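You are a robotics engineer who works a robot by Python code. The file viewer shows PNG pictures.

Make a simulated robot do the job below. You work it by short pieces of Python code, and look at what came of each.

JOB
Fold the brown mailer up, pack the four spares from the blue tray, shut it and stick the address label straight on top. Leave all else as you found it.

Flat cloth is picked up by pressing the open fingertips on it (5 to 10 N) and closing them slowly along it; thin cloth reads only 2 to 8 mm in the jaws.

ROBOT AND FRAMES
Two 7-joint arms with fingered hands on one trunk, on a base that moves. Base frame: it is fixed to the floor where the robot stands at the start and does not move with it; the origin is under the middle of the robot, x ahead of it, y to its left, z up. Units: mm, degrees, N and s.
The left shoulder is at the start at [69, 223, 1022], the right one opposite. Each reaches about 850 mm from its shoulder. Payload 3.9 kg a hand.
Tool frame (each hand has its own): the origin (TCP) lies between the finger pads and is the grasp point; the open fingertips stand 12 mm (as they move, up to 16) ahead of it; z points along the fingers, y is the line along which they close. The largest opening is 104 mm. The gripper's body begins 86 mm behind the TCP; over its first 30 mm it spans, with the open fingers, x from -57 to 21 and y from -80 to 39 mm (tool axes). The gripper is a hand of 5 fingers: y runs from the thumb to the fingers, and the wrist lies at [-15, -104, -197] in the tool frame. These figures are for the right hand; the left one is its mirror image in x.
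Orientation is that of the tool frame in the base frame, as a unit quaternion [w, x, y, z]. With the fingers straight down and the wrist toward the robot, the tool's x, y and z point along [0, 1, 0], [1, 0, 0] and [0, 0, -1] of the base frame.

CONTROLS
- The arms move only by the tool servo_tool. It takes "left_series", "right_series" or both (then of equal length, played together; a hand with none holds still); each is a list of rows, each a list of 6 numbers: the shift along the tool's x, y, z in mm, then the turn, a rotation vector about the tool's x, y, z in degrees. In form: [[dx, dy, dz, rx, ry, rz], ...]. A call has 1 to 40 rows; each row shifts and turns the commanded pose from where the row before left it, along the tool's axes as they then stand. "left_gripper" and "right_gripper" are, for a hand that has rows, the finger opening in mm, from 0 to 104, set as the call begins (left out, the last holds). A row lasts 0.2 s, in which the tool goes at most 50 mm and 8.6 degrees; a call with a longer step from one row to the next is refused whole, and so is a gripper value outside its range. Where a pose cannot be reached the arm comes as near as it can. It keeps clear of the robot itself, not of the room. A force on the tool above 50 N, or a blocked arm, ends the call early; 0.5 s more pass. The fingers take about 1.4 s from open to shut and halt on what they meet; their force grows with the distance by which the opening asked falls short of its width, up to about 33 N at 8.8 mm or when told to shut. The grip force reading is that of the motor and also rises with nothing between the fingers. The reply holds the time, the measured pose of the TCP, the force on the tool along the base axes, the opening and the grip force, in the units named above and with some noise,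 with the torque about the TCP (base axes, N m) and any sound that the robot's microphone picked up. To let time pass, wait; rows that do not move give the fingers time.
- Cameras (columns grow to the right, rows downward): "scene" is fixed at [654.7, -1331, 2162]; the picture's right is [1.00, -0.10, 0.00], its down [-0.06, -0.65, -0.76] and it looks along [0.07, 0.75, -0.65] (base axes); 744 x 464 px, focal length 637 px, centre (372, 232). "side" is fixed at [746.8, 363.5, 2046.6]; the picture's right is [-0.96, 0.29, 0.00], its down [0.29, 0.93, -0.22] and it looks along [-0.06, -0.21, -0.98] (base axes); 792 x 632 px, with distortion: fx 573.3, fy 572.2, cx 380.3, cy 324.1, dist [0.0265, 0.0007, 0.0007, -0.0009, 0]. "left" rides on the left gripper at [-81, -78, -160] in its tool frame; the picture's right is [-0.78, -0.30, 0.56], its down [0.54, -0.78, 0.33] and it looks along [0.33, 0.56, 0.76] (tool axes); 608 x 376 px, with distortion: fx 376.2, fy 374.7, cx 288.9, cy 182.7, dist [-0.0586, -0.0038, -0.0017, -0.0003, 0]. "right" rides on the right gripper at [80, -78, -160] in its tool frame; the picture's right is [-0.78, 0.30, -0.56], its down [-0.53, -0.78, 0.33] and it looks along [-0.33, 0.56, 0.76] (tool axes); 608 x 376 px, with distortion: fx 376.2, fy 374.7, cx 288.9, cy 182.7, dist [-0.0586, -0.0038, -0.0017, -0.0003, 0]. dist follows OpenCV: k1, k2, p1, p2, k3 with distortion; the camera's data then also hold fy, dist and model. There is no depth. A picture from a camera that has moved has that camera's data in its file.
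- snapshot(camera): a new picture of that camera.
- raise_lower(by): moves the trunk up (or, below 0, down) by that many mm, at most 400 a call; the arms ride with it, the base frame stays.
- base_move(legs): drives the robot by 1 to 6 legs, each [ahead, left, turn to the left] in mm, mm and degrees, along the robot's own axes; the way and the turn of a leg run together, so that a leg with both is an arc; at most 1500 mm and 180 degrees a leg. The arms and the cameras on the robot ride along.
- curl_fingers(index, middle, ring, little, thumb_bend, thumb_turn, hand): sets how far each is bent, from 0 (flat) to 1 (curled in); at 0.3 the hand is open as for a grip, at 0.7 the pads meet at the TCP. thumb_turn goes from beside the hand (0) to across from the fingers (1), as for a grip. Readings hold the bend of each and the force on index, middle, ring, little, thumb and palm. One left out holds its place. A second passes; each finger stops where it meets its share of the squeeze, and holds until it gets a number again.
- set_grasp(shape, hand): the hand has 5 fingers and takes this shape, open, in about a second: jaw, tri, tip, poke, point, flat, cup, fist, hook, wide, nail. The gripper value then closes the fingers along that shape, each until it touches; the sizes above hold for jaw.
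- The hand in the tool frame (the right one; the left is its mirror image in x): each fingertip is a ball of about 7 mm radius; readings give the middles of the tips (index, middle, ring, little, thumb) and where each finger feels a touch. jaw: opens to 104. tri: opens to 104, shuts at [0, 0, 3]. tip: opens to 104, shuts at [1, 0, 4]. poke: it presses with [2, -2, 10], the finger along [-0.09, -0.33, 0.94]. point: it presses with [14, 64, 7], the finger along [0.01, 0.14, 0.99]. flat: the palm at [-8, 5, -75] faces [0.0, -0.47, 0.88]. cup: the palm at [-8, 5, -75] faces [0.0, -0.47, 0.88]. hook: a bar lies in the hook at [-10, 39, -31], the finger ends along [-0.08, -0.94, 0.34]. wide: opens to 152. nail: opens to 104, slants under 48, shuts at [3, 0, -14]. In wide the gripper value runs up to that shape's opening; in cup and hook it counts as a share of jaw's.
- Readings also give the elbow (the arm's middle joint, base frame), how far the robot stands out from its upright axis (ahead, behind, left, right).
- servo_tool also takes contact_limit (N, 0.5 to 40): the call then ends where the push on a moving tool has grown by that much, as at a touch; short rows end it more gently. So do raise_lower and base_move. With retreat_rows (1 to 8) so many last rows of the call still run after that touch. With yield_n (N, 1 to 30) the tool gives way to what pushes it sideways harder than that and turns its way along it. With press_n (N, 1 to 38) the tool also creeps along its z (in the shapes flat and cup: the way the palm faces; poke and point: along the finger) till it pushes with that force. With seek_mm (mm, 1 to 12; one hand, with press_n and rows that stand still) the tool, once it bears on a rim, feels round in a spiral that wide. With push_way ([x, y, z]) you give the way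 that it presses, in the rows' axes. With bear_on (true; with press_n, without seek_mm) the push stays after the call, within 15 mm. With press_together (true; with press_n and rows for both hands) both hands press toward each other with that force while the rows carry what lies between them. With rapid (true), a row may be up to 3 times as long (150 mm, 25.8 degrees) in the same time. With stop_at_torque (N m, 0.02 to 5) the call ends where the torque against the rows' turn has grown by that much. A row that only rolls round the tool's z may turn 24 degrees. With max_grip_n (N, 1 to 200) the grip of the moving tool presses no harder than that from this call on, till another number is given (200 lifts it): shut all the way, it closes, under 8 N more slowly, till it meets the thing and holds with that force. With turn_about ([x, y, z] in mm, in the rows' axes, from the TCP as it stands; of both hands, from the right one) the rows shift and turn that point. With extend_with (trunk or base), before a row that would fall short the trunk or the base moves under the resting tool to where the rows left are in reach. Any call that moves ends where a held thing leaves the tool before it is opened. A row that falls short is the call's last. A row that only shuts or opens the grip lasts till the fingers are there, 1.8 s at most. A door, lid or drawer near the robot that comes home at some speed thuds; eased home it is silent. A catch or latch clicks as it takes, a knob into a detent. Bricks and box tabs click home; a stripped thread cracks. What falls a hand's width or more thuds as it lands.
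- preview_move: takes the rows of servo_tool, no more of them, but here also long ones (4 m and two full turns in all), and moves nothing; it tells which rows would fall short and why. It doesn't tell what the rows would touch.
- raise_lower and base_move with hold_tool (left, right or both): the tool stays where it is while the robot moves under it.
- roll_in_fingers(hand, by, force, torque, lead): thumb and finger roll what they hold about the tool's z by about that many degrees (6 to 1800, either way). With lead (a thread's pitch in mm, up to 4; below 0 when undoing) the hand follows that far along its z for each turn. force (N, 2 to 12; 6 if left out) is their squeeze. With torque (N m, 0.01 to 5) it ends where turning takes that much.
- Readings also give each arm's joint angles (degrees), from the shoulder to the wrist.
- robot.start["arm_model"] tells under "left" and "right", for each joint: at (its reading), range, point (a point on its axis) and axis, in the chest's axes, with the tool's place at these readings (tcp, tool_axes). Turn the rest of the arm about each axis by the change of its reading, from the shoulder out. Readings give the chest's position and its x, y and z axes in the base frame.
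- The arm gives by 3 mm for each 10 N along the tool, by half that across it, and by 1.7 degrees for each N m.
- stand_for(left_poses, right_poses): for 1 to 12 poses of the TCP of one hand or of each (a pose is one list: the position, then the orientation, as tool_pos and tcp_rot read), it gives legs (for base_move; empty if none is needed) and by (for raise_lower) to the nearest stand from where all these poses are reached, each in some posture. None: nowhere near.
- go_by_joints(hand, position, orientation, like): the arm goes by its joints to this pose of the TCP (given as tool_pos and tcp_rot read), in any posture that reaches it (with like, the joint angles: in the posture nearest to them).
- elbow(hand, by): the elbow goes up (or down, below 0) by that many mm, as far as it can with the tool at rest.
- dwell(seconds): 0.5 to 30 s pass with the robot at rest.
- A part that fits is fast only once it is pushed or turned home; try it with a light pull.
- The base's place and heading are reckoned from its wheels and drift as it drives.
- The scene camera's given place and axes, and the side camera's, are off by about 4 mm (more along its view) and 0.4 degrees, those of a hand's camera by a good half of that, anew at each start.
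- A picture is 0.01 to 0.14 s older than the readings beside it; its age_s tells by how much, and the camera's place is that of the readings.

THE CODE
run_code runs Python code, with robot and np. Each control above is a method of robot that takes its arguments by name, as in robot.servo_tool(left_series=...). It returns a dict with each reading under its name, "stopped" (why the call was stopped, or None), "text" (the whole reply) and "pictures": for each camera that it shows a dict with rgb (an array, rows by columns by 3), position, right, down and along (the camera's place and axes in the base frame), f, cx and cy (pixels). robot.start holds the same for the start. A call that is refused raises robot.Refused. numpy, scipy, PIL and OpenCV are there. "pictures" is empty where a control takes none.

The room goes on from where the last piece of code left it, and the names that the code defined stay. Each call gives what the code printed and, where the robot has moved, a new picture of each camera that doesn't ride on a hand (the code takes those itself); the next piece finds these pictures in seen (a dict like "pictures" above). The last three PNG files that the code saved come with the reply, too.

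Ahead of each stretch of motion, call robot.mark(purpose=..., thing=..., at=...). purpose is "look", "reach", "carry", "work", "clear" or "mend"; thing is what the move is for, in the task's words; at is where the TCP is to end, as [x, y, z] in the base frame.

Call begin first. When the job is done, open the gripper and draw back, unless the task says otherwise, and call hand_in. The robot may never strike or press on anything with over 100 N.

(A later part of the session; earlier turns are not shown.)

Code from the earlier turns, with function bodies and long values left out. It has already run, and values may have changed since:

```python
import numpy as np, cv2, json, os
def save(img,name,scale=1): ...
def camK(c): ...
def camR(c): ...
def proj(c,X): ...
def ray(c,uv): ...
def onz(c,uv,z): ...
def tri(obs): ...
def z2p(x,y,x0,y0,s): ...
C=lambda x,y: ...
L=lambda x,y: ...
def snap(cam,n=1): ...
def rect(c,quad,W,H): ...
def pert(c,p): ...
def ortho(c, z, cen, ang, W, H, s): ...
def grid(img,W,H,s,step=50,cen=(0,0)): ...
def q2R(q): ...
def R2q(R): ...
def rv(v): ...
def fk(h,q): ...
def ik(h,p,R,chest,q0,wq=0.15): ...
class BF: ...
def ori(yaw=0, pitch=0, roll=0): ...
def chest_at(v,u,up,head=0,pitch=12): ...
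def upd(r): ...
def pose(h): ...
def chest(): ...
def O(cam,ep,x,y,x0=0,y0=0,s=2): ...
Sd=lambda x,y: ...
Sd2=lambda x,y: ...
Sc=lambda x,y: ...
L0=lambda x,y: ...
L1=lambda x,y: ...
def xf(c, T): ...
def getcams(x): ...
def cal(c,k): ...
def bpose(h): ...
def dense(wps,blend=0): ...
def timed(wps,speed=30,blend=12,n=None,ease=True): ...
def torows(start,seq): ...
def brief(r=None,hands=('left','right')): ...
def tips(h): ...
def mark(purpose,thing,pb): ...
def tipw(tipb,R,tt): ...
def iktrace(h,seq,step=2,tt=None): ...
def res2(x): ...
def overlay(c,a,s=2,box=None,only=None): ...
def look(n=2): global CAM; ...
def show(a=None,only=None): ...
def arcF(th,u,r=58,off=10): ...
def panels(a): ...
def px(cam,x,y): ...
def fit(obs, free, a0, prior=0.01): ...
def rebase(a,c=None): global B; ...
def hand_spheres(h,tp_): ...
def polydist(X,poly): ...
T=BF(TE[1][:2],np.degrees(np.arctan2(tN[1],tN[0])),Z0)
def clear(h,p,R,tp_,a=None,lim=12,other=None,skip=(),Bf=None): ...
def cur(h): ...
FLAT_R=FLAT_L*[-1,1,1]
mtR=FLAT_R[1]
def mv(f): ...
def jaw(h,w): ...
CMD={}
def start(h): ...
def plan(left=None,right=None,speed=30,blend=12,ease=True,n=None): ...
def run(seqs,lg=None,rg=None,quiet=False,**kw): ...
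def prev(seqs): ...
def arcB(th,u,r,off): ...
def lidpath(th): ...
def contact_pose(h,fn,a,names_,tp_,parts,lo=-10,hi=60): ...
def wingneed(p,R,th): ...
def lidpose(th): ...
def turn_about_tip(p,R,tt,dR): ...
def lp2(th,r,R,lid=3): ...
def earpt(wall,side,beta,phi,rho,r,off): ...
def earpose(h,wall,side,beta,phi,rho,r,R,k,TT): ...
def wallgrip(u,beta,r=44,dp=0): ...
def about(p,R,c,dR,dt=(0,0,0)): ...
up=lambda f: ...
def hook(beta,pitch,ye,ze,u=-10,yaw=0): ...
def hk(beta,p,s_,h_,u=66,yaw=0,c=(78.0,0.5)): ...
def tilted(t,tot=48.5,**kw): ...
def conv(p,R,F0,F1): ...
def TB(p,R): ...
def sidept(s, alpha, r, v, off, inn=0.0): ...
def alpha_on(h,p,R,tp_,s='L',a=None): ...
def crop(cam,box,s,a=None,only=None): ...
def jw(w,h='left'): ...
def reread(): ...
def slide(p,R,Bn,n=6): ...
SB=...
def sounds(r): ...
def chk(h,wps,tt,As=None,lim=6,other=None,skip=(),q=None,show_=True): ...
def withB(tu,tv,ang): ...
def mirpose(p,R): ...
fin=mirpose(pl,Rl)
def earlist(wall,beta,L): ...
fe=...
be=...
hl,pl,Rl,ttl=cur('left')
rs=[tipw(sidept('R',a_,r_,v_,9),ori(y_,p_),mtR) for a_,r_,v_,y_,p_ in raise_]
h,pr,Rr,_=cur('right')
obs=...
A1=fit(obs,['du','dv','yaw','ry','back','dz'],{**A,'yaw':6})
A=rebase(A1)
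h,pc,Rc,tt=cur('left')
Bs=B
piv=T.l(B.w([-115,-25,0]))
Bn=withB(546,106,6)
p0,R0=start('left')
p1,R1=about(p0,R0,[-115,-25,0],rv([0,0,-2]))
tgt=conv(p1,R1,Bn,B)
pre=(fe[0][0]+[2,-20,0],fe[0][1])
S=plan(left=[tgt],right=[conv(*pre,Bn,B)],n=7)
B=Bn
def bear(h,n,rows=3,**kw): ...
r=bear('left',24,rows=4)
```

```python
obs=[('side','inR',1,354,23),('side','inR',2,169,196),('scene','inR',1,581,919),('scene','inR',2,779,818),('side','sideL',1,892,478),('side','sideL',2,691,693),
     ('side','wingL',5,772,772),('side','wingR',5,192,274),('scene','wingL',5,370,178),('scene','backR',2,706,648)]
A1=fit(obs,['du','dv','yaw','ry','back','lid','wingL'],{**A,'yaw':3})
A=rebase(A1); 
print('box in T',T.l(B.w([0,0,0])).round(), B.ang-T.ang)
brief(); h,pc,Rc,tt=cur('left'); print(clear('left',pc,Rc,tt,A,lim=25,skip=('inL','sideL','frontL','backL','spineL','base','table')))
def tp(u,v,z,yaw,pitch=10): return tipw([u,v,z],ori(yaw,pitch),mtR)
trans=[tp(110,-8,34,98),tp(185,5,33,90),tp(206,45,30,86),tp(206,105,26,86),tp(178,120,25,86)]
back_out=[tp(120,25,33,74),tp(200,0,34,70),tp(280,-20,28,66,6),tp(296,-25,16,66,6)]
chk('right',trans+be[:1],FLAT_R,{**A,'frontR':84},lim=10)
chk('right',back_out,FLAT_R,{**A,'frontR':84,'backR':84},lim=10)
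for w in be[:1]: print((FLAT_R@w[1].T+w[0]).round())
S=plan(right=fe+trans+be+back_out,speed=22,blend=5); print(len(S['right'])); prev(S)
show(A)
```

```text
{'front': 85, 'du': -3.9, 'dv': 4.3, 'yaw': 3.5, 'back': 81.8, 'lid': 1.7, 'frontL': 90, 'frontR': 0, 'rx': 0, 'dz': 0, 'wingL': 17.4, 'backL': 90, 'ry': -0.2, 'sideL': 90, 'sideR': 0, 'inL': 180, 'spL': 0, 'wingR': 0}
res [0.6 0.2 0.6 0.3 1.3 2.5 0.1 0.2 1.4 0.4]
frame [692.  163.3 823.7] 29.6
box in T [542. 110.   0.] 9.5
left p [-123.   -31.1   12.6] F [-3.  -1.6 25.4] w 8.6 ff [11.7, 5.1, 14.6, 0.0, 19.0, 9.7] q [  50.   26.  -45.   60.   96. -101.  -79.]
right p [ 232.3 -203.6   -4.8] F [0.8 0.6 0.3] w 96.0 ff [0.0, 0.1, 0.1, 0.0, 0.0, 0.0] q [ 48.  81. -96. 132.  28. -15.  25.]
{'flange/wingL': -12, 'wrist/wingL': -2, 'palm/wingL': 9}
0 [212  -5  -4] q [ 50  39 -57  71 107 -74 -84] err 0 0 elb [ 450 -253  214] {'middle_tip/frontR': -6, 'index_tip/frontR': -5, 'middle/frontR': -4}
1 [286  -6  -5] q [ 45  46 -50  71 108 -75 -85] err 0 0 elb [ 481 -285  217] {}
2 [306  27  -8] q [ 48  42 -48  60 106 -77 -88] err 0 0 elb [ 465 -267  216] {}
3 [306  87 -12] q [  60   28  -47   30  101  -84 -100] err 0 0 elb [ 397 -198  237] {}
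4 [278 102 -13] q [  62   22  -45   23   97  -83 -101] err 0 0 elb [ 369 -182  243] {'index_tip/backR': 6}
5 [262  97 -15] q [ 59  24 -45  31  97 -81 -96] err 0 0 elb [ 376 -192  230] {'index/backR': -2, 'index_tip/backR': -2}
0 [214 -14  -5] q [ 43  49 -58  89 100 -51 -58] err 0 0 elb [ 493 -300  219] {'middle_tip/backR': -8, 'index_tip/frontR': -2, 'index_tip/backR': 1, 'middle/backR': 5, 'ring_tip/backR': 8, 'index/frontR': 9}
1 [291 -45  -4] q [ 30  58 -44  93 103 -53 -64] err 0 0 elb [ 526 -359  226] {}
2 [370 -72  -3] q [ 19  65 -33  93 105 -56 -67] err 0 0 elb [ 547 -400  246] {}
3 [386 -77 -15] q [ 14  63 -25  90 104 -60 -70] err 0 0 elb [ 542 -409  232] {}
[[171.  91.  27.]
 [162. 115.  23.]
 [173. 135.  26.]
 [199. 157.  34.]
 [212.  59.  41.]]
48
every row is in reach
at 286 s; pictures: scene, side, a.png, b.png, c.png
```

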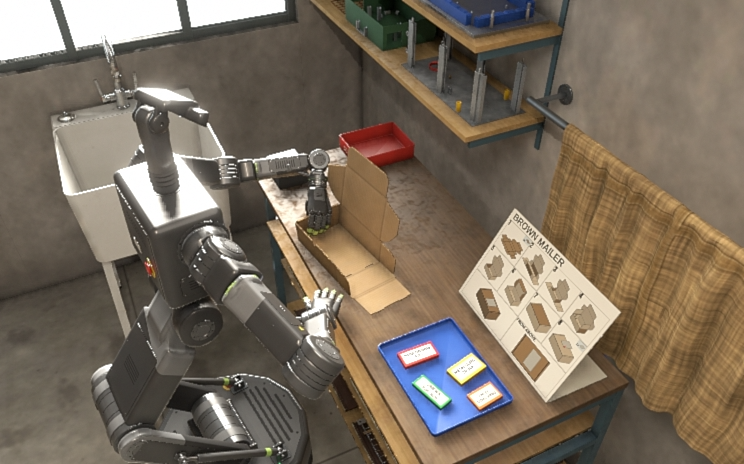

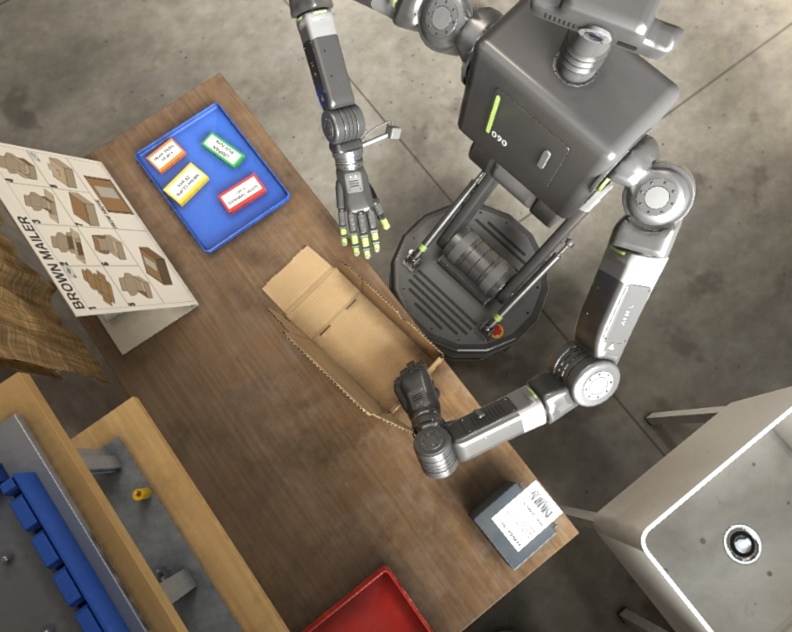

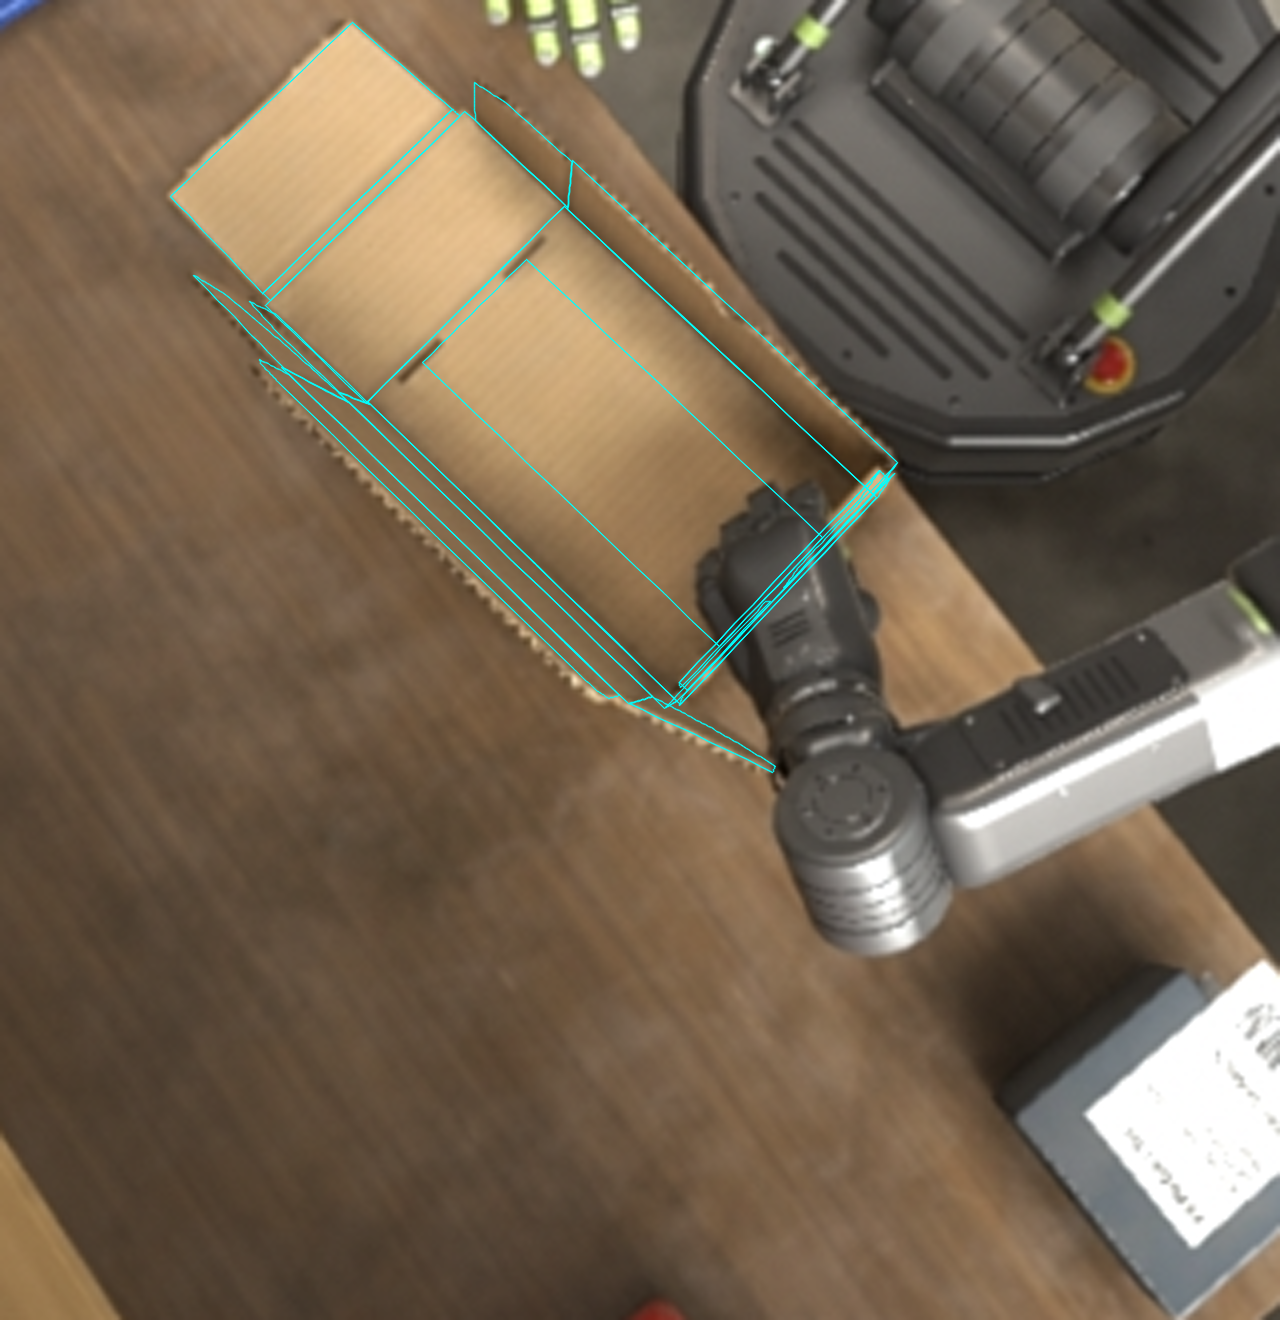

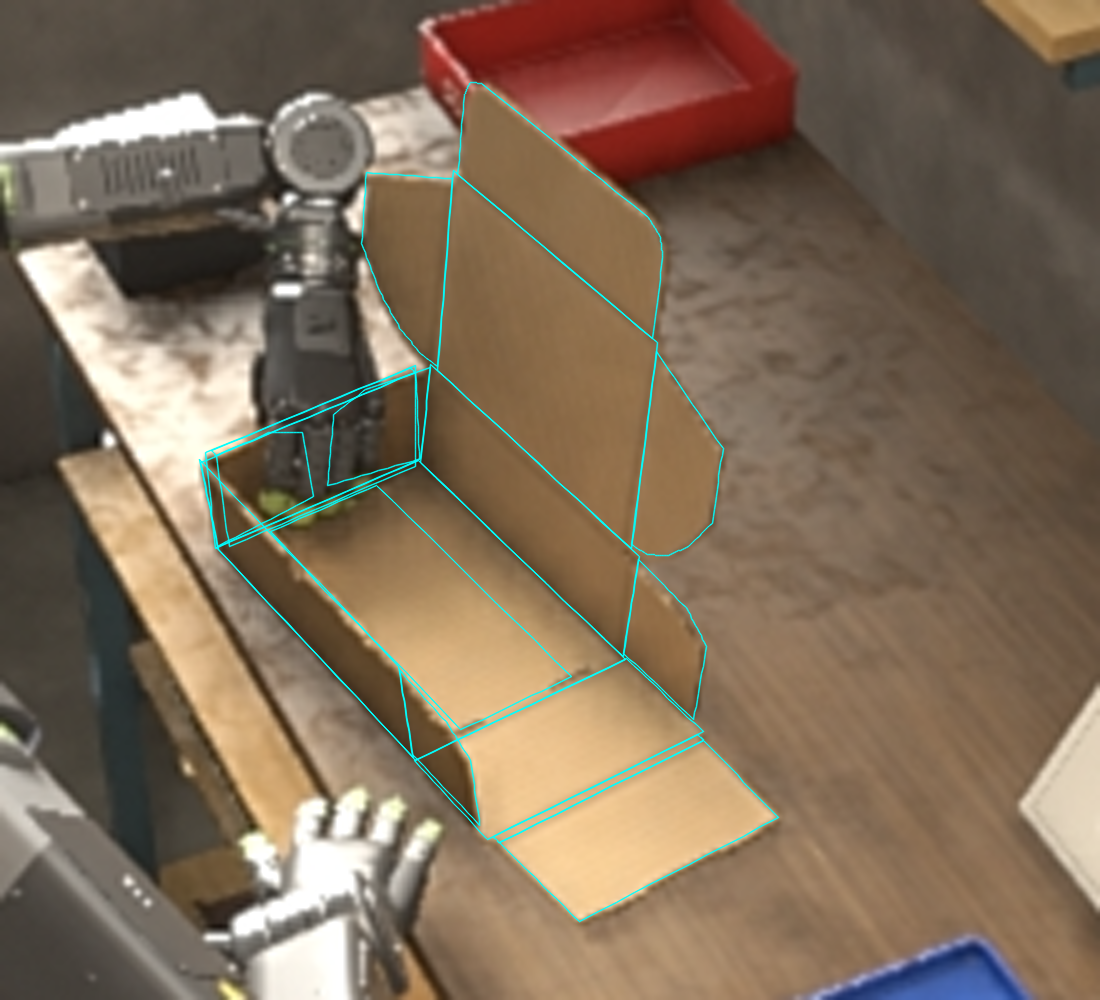

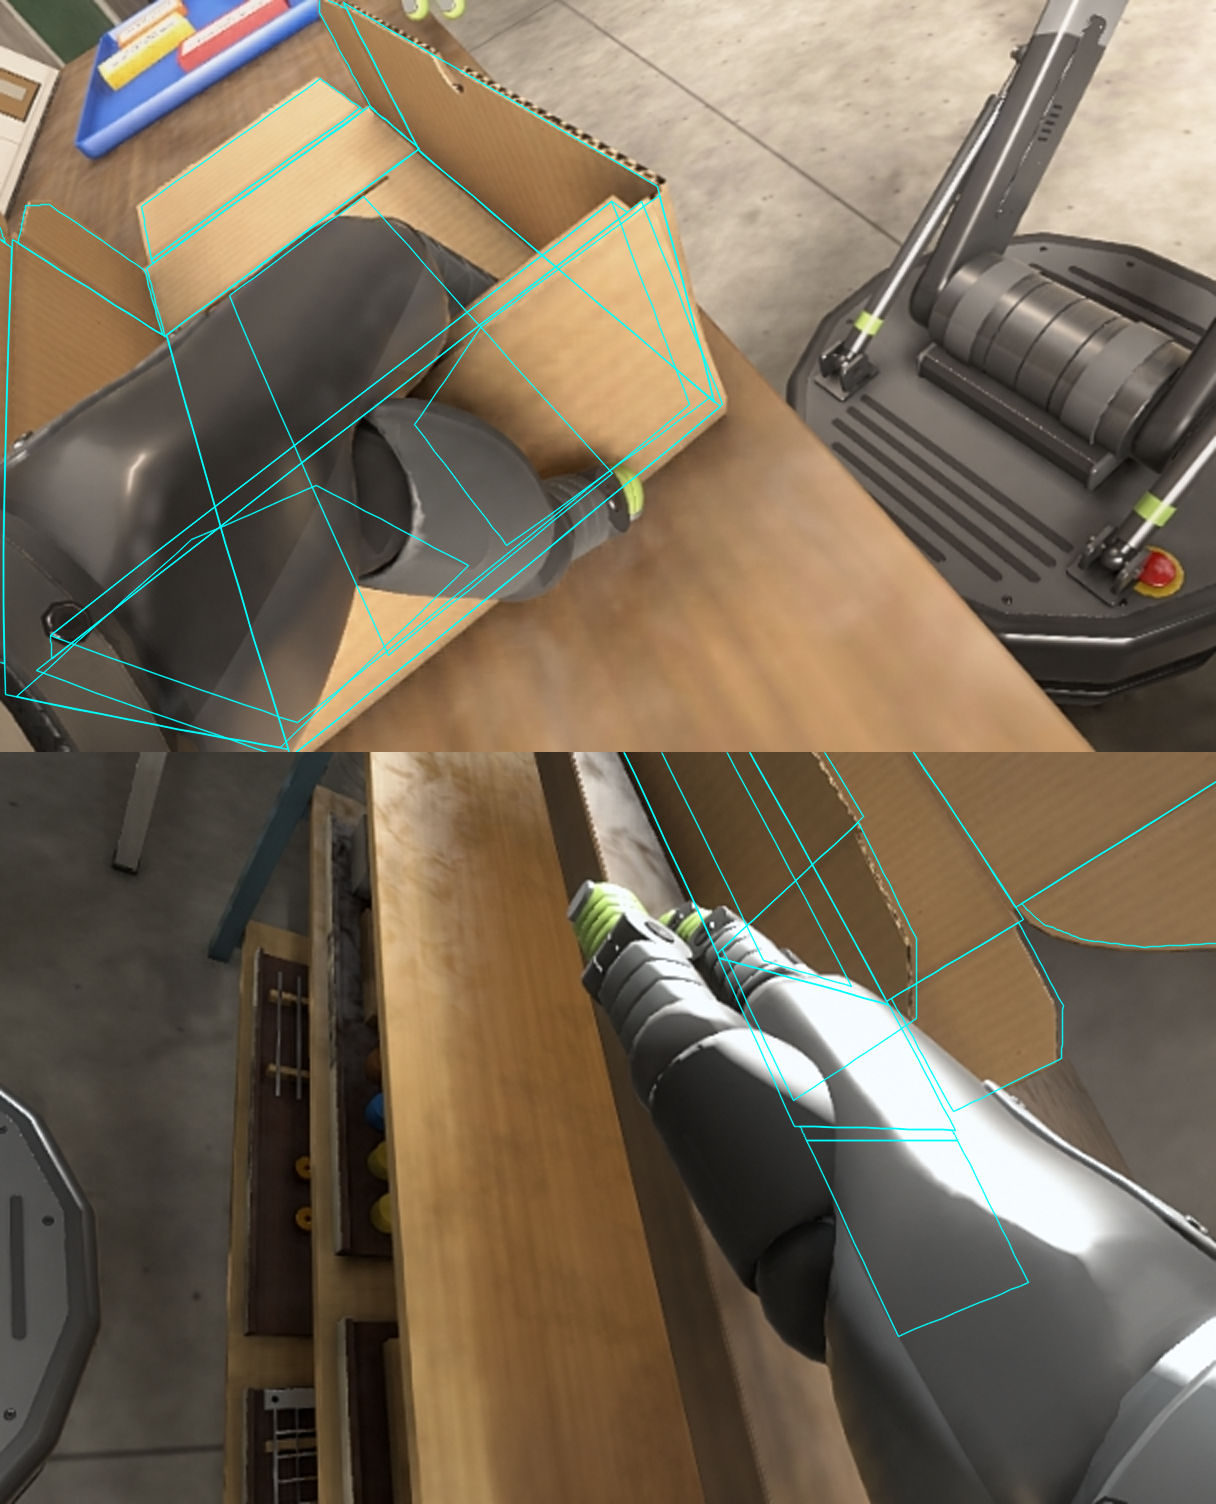

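```python
def chain(h,segs):
    # segs: (waypoints, speed, blend); joined without cutting the corners between segments
    out=[]; cur0=start(h)
    for w,sp,bl in segs:
        s=timed([cur0]+[(np.array(p,float),R) for p,R in w],sp,bl); out+=s; cur0=s[-1]
    return out
be,ba=earlist('back',82.5,[(0,86,0,56,28),(30,86,0,58,28),(60,86,0,60,28),(85,84,0,62,28),(110,80,1,48,28),(135,74,1,50,28),(156,70,1,54,28)])
mark('work','right front corner flap',fe[-1][0])
r=run({'right':chain('right',[(fe,24,5)])},quiet=True); brief(r,['right']); look(1); img1=crop('side',SB,3,{**A,'frontR':155})
if not r['stopped']:
    mark('reach','right back corner flap',trans[3][0])
    r=run({'right':chain('right',[(trans[:4],32,8)])}); brief()
look(2); show({**A,'frontR':84}); save(img1,'c.png')
```

```text
# left_touch: [[-5.8, 16.5, 2.5], [10.0, 9.9, 3.4], [30.0, 5.9, 4.8], -, [-1.2, 3.8, 2.3]]
  # right_touch: [[15.8, 104.3, -24.5], -, -, -, -]
  # right joints allow a turn about the tool's z of: [50.0, -100.0]
  # stops so far: 1, the hardest at 52 N
right p [153.  -11.8  -7.4] F [ 0.4  0.1 -0.5] w 0.0 ff [0.6, 0.0, 0.0, 0.1, 0.0, 0.0] q [ 71.  36. -96.  70. 132. -61. -93.]
  # left_touch: [[-6.2, 16.0, 3.5], [10.0, 9.9, 3.9], [29.7, 6.5, 5.5], -, [-1.3, 4.4, 2.3]]
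  # right joints allow a turn about the tool's z of: [60.0, 0.0]
  # stops so far: 1, the hardest at 52 N
right p [305.   87.8 -11.6] F [0.3 0.5 0.3] w 0.0 ff [0.0, 0.0, 0.0, 0.0, 0.1, 0.0] q [  69.   31.  -90.   28.  140.  -76. -106.]
left p [-123.3  -32.1   12.5] F [-3.1 -4.1 25.6] w 8.6 ff [11.8, 5.4, 15.3, 0.1, 18.8, 9.8] q [  50.   26.  -45.   60.   96. -101.  -79.]
right p [305.   87.8 -11.6] F [0.3 0.5 0.3] w 0.0 ff [0.0, 0.0, 0.0, 0.0, 0.1, 0.0] q [  69.   31.  -90.   28.  140.  -76. -106.]
at 292 s; pictures: scene, side, a.png, b.png, c.png
```

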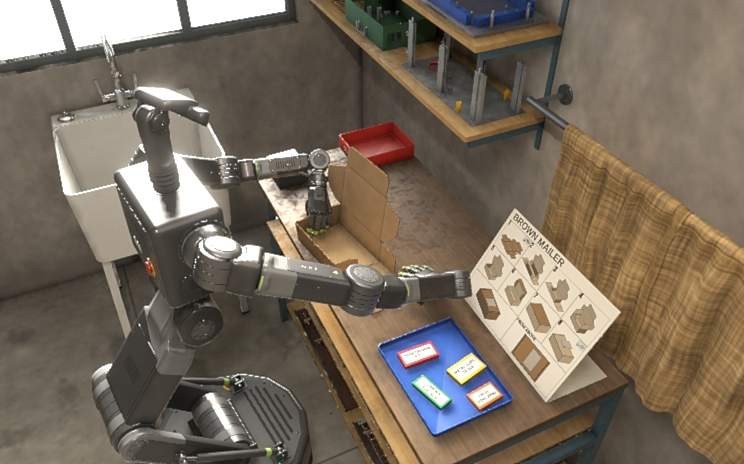

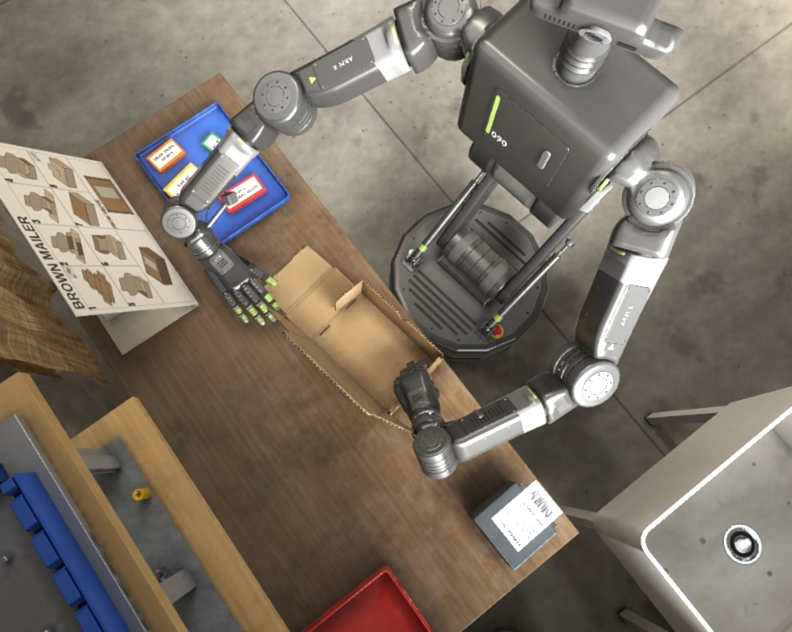

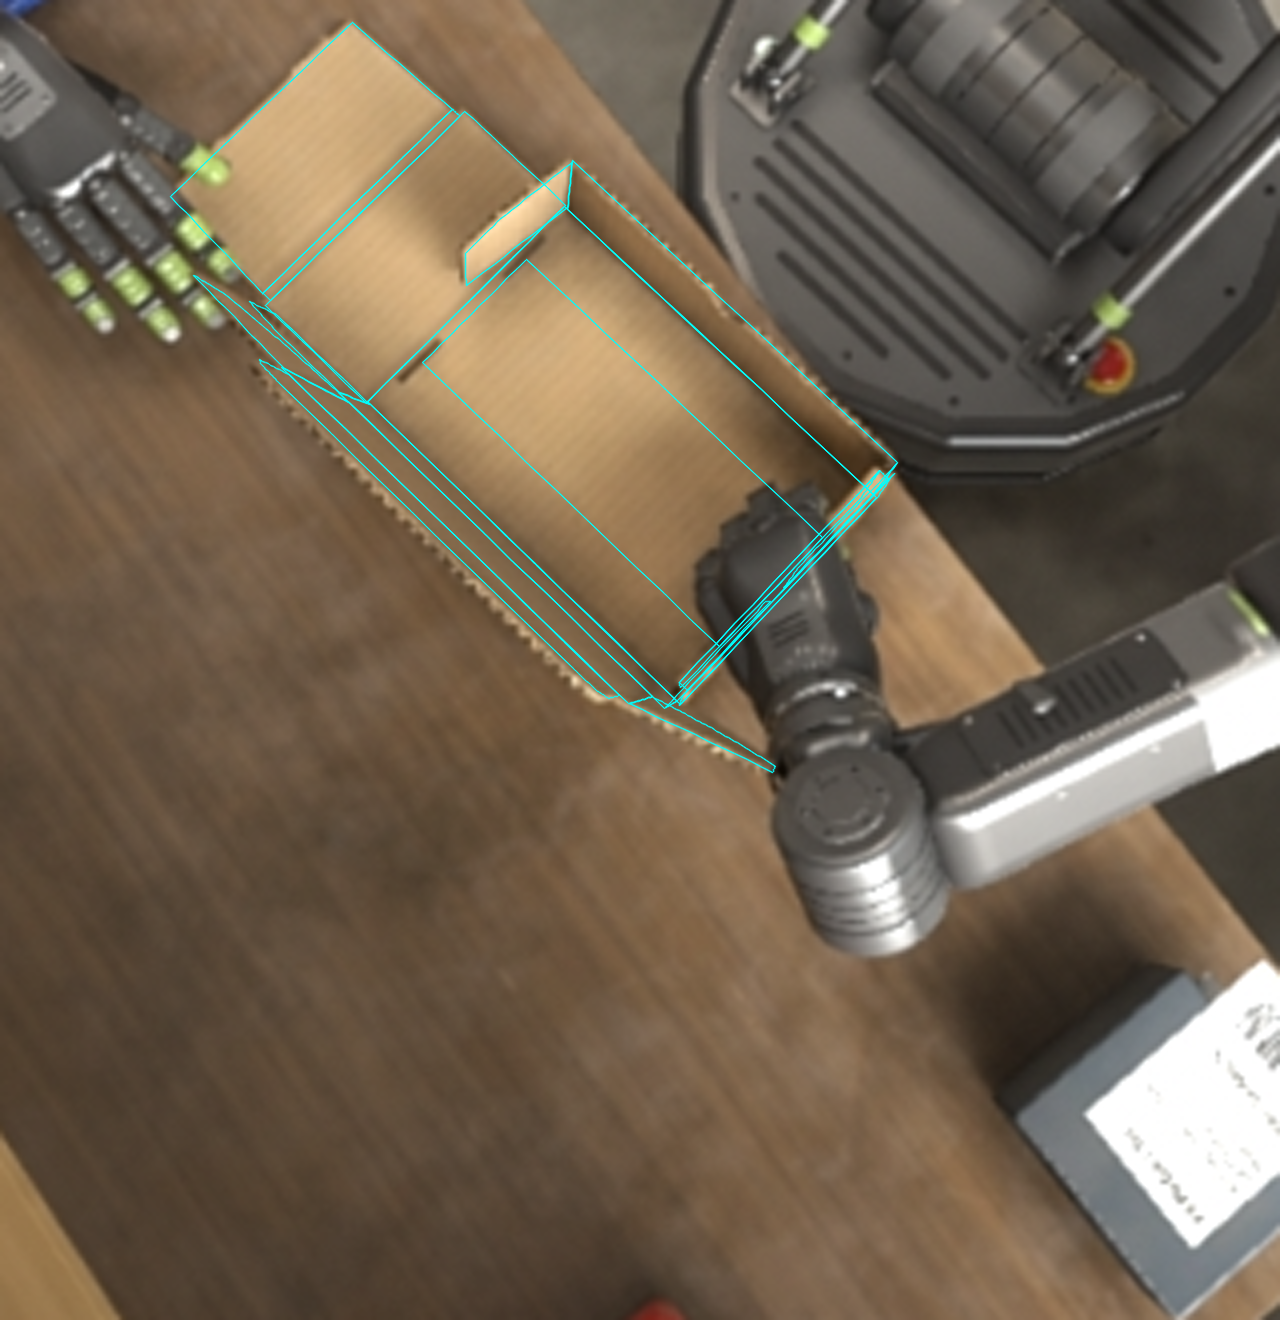

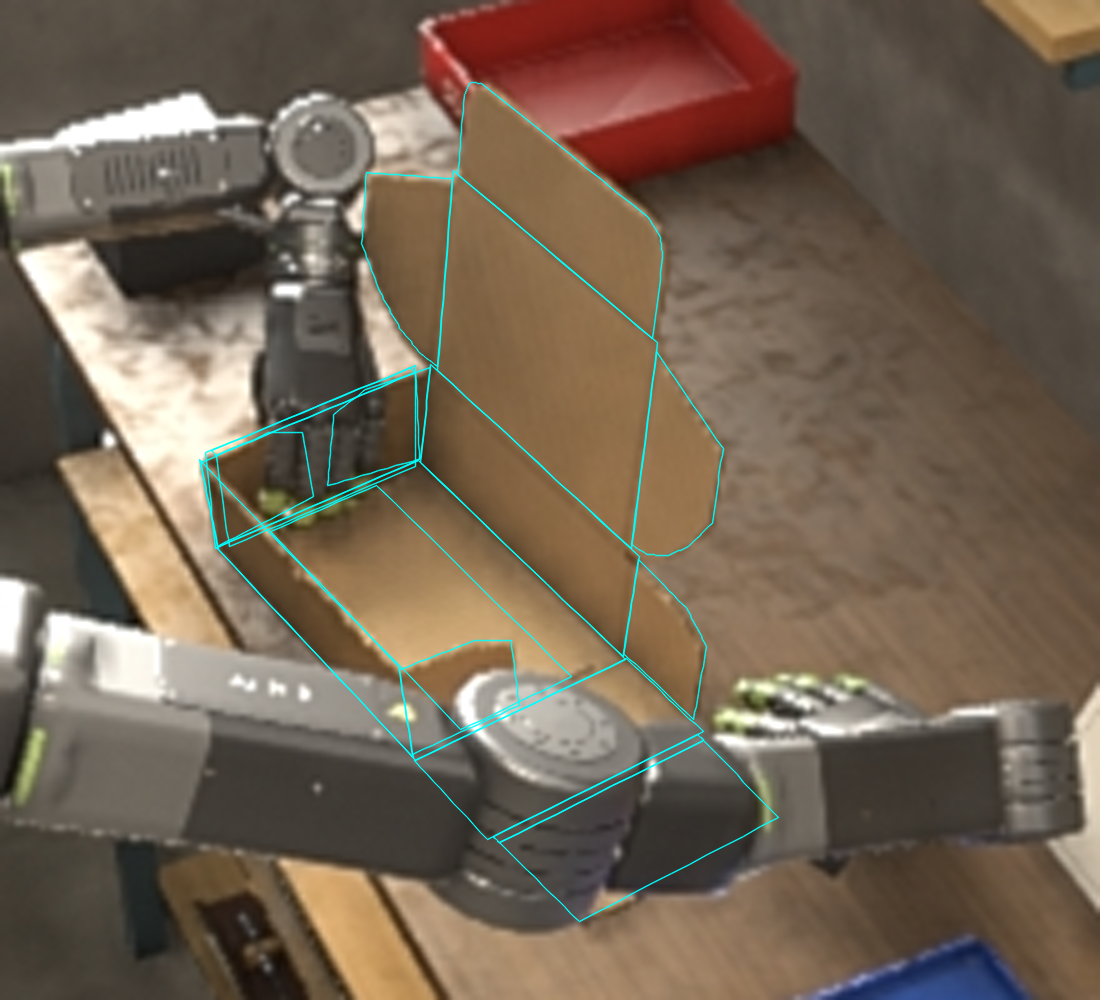

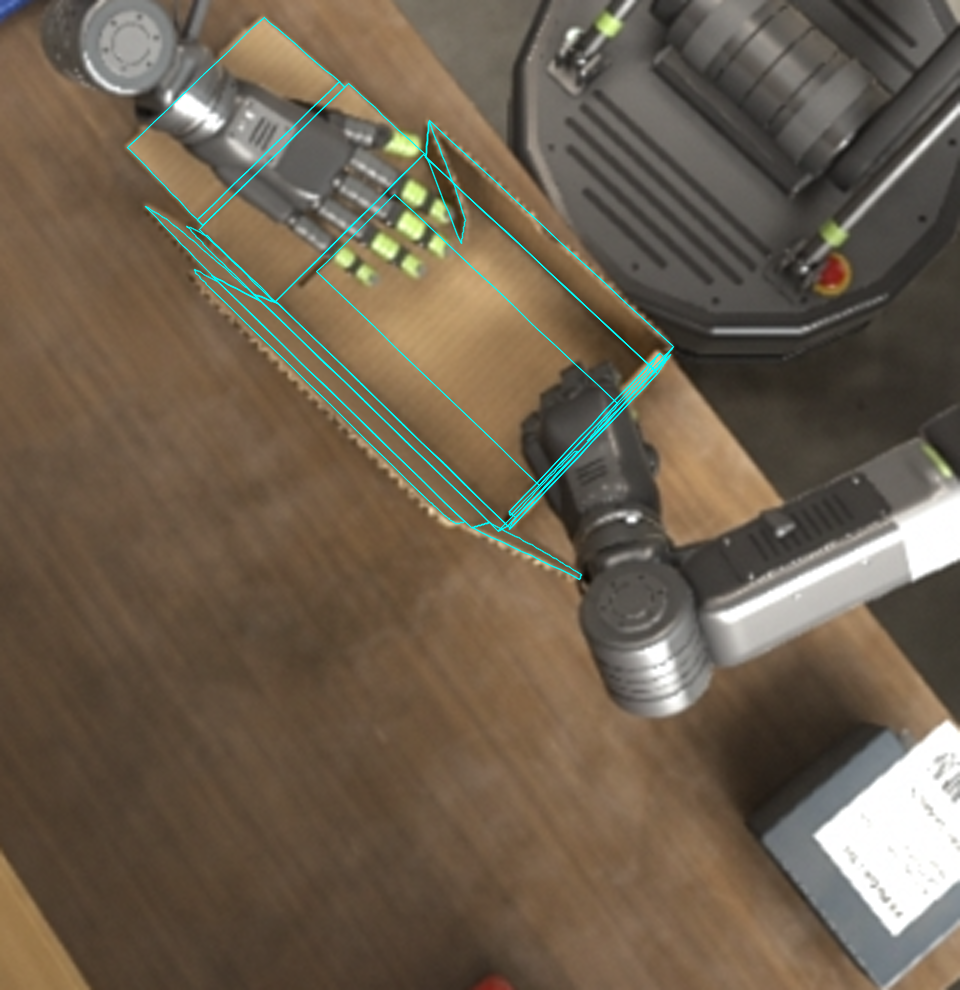

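```python
A['frontR']=84
print([clear('right',*w,FLAT_R,None,lim=60,skip=('table',)) for w in (trans[4],be[0])])
mark('work','right back corner flap',be[-1][0])
r=run({'right':chain('right',[([trans[4]]+be,22,5)])},quiet=True); brief(r,['right']); look(1); img1=crop('side',SB,3,{**A,'backR':155})
if not r['stopped']:
    mark('reach','right side flap',back_out[-1][0])
    r=run({'right':chain('right',[(back_out,32,8)])}); brief()
A['backR']=84
look(2); show(A); save(img1,'c.png')
```

```text
[{}, {}]
  # left_touch: [[-6.1, 14.9, 2.8], [10.3, 10.0, 4.7], [30.2, 6.6, 5.6], -, [-1.2, 3.9, 2.0]]
  # right_touch: [-, -, [-36.1, 104.3, -22.5], -, -]
  # right joints allow a turn about the tool's z of: [10.0, -150.0]
  # stops so far: 1, the hardest at 52 N
right p [162.9  -2.1  -4.7] F [ 1.2 -0.1 -0.9] w 0.0 ff [0.0, 0.1, 0.9, 0.0, 0.1, 0.0] q [  75.   47. -106.   90.  120.  -24.  -56.]
  # left_touch: [[-6.0, 13.6, 2.9], [10.7, 9.3, 3.5], [30.1, 6.0, 5.1], -, [-1.3, 4.3, 2.0]]
  # right joints allow a turn about the tool's z of: [20.0, -130.0]
  # stops so far: 1, the hardest at 52 N
right p [384.  -76.7 -14.3] F [ 1.1 -0.5 -0.6] w 0.0 ff [0.0, 0.0, 0.1, 0.1, 0.1, 0.1] q [ 63.  74. -95.  90. 133. -40. -84.]
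left p [-123.1  -31.9   12.5] F [-1.6 -1.5 23.9] w 8.6 ff [11.3, 5.3, 15.6, 0.0, 19.3, 9.5] q [  50.   26.  -45.   59.   95. -101.  -80.]
right p [384.  -76.7 -14.3] F [ 1.1 -0.5 -0.6] w 0.0 ff [0.0, 0.0, 0.1, 0.1, 0.1, 0.1] q [ 63.  74. -95.  90. 133. -40. -84.]
at 298 s; pictures: scene, side, a.png, b.png, c.png
```

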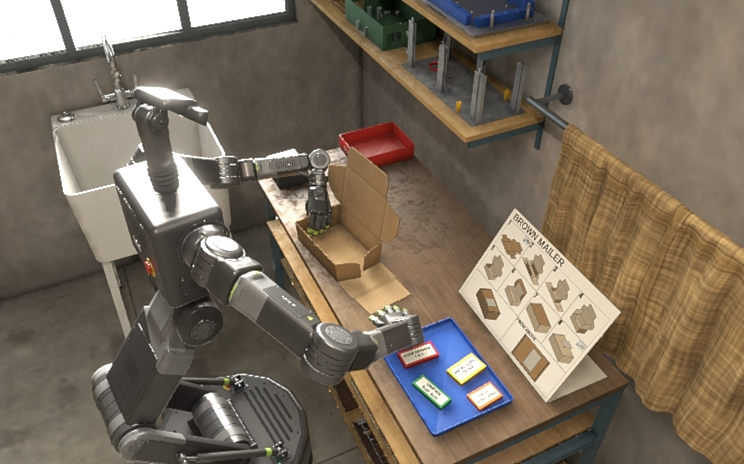

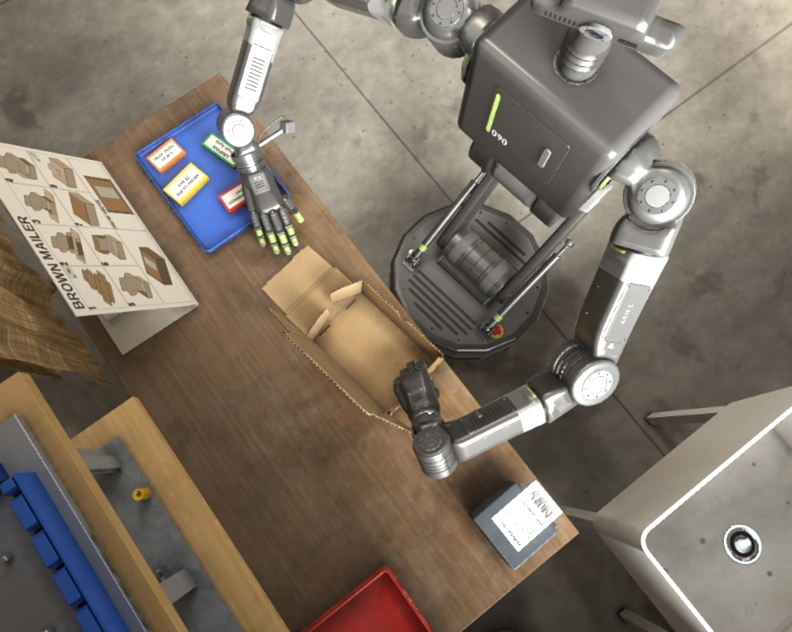

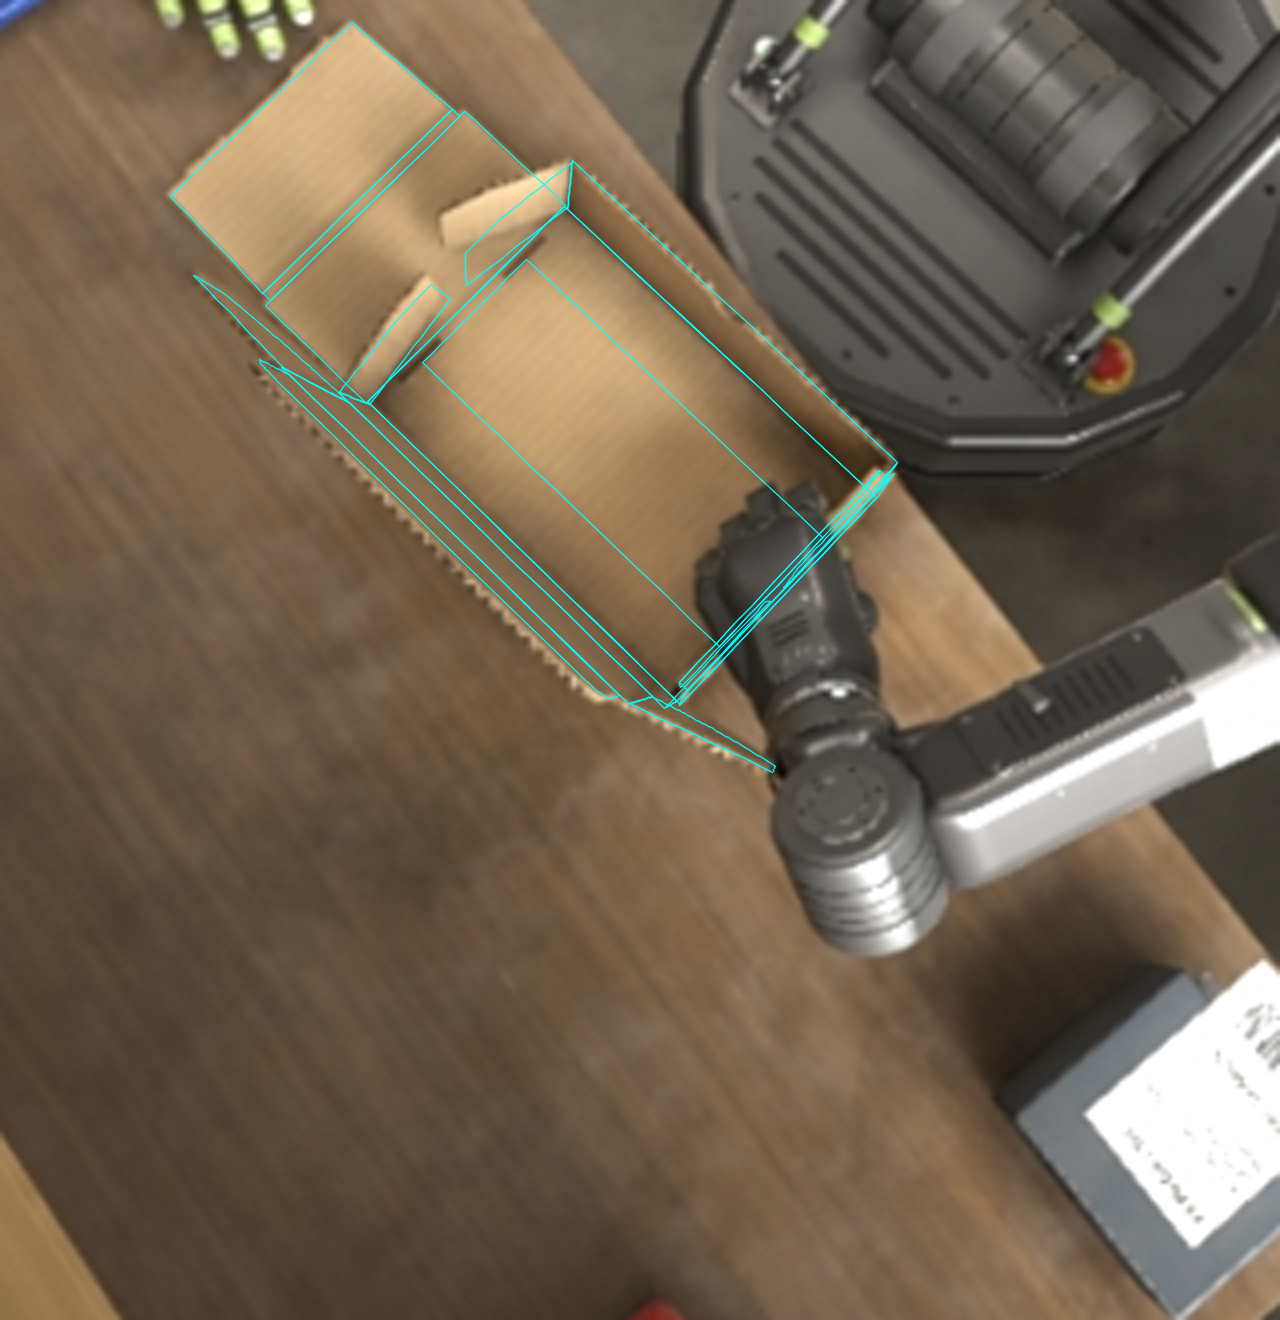

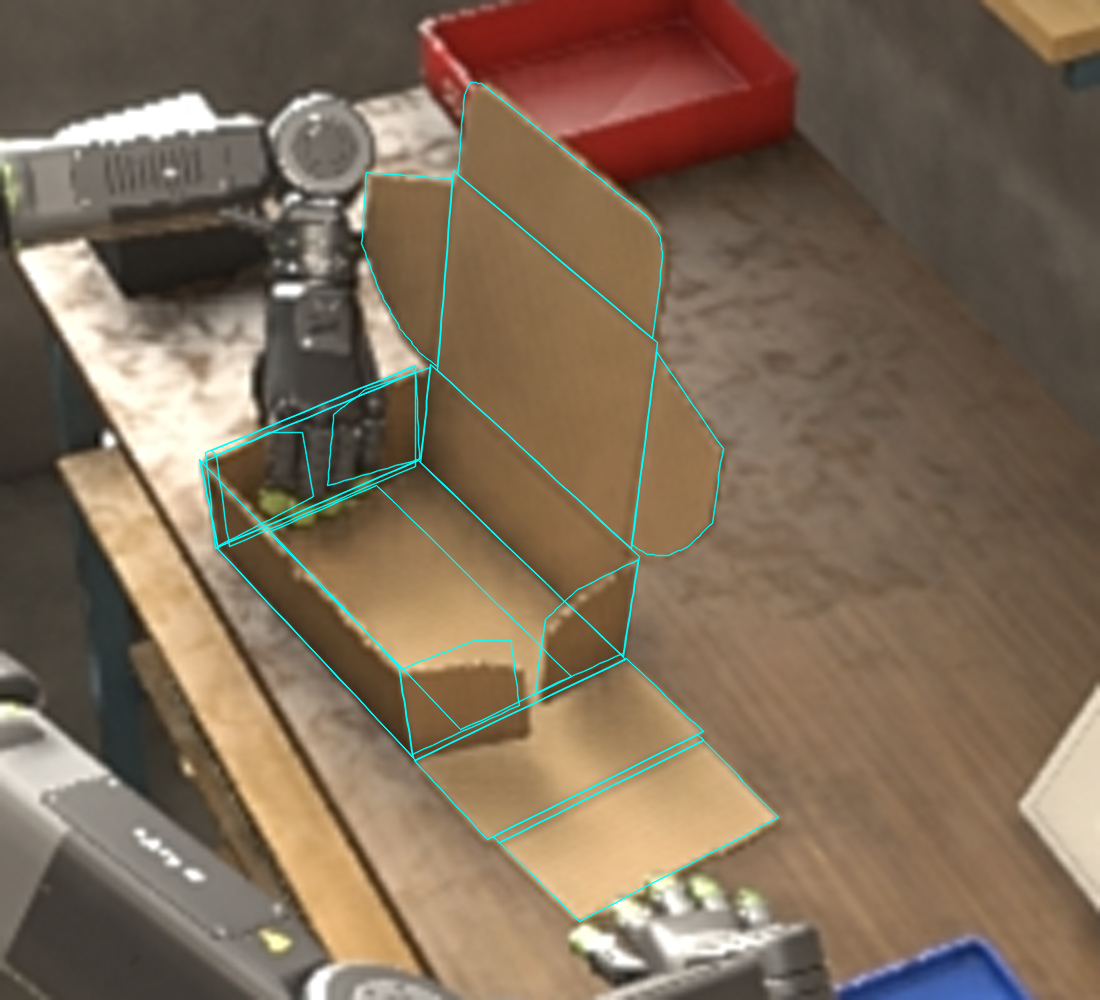

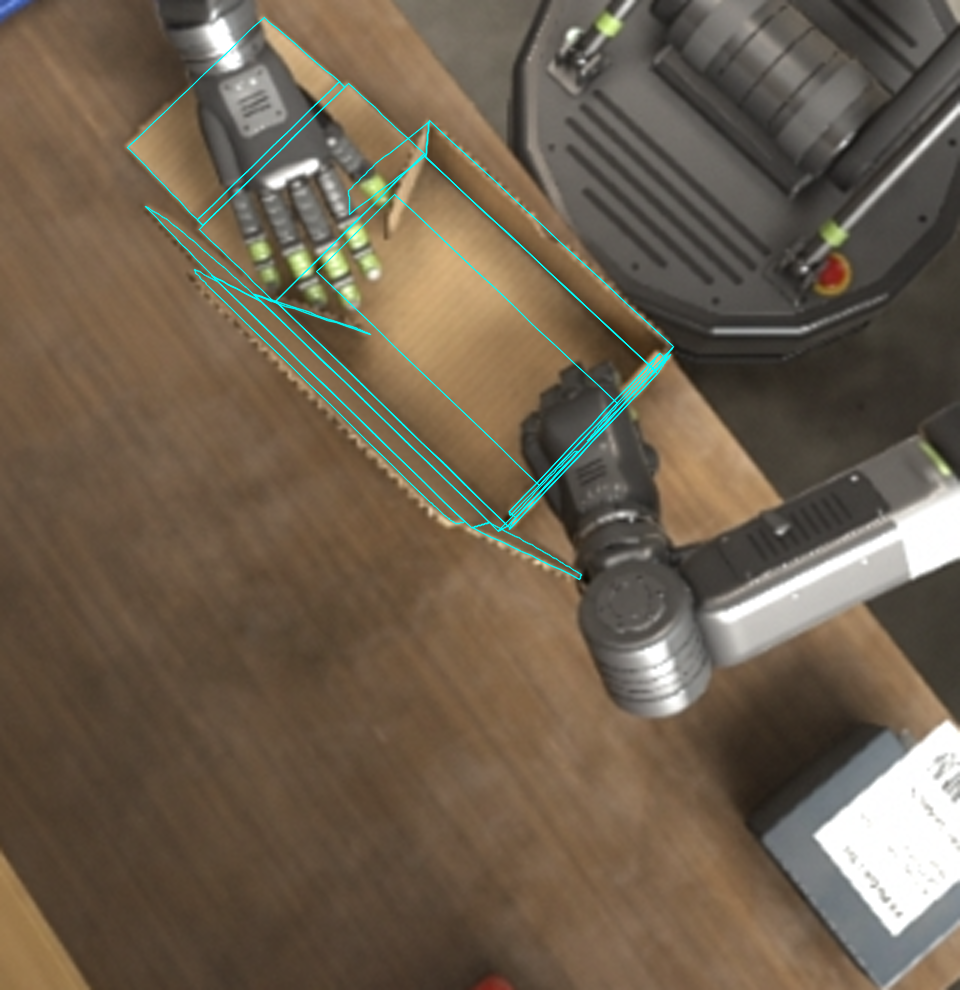

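```python
A1=fit([('side','frontR',1,443,248),('side','frontR',2,440,213),('scene','frontR',1,529,736),('side','backR',2,427,274),('side','backR',1,447,296)],['frontR','backR'],A)
A.update(frontR=A1['frontR'],backR=A1['backR'])
nm_,C_,r__=hand_spheres('right',FLAT_R)
def minclear(p,R,a,names_):
    pn=panels(a); X=C_@R.T+p
    return min((polydist(X,pn[n])-r__-1.5).min() for n in names_)
def rolled(yaw,pitch,roll):
    R=ori(yaw,pitch); ax=R@np.array([0,0.88,0.47]); return rv(ax*roll)@R
res=[]
for pitch in(10,-5,-20):
  for roll in(-50,-35,-20,0):
    for yaw in(70,80,90,100):
      out=[]
      for phi,rho in((90,50),(120,52),(155,52)):
        R=rolled(yaw,pitch,roll)
        w,off=earpose('right','front','R',85,phi,rho,38,R,0,FLAT_R)
        if w is None: out.append((-99,0)); continue
        out.append((round(minclear(*w,{**A,'frontR':phi},['backR','front','base','sideR','back'])),off))
      res.append((min(o[0] for o in out),pitch,roll,yaw,out))
for x in sorted(res,key=lambda t:-t[0])[:14]: print(x)
print((FLAT_R@rolled(90,10,-35).T).round())
```

```text
{'front': 85, 'du': 0.0, 'dv': 0.0, 'yaw': 0.0, 'back': 81.8, 'lid': 1.7, 'frontL': 90, 'frontR': 63.7, 'rx': 0, 'dz': 0, 'wingL': 17.4, 'backL': 90, 'ry': -0.2, 'sideL': 90, 'sideR': 0, 'inL': 180, 'spL': 0, 'wingR': 0, 'backR': 81.6}
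res [0.4 0.3 0.8 1.8 0.4]
(10, -5, -50, 100, [(10, np.float64(30.5)), (21, np.float64(21.0)), (13, np.float64(8.5))])
(10, -20, -50, 100, [(10, np.float64(37.5)), (26, np.float64(22.5)), (12, np.float64(8.5))])
(9, 10, -50, 100, [(9, np.float64(27.5)), (17, np.float64(18.0)), (12, np.float64(8.5))])
(4, -5, -50, 90, [(6, np.float64(28.0)), (25, np.float64(16.5)), (4, np.float64(8.5))])
(4, -20, -50, 90, [(7, np.float64(29.5)), (29, np.float64(18.0)), (4, np.float64(8.5))])
(3, 10, -50, 90, [(7, np.float64(25.0)), (20, np.float64(14.5)), (3, np.float64(8.5))])
(3, -20, -35, 100, [(3, np.float64(29.0)), (24, np.float64(17.5)), (6, np.float64(8.5))])
(1, 10, -20, 70, [(3, np.float64(13.0)), (1, np.float64(8.5)), (1, np.float64(9.5))])
(1, -5, -35, 100, [(1, np.float64(28.5)), (17, np.float64(16.5)), (8, np.float64(8.5))])
(0, 10, -35, 100, [(0, np.float64(27.0)), (8, np.float64(15.0)), (7, np.float64(8.5))])
(-2, 10, -35, 70, [(3, np.float64(16.0)), (5, np.float64(8.5)), (-2, np.float64(10.5))])
(-2, 10, -35, 90, [(-1, np.float64(23.5)), (8, np.float64(10.0)), (-2, np.float64(8.5))])
(-2, -5, -35, 90, [(-2, np.float64(25.5)), (17, np.float64(11.5)), (-2, np.float64(8.5))])
(-2, -20, -35, 90, [(-2, np.float64(26.0)), (26, np.float64(12.5)), (-2, np.float64(8.5))])
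[[-84. -49.  23.]
 [-99. -29.  32.]
 [-93. -12.  47.]
 [-73.   7.  67.]
 [-36. -73.  22.]]
at 298 s; pictures: none, as the robot has not moved
```

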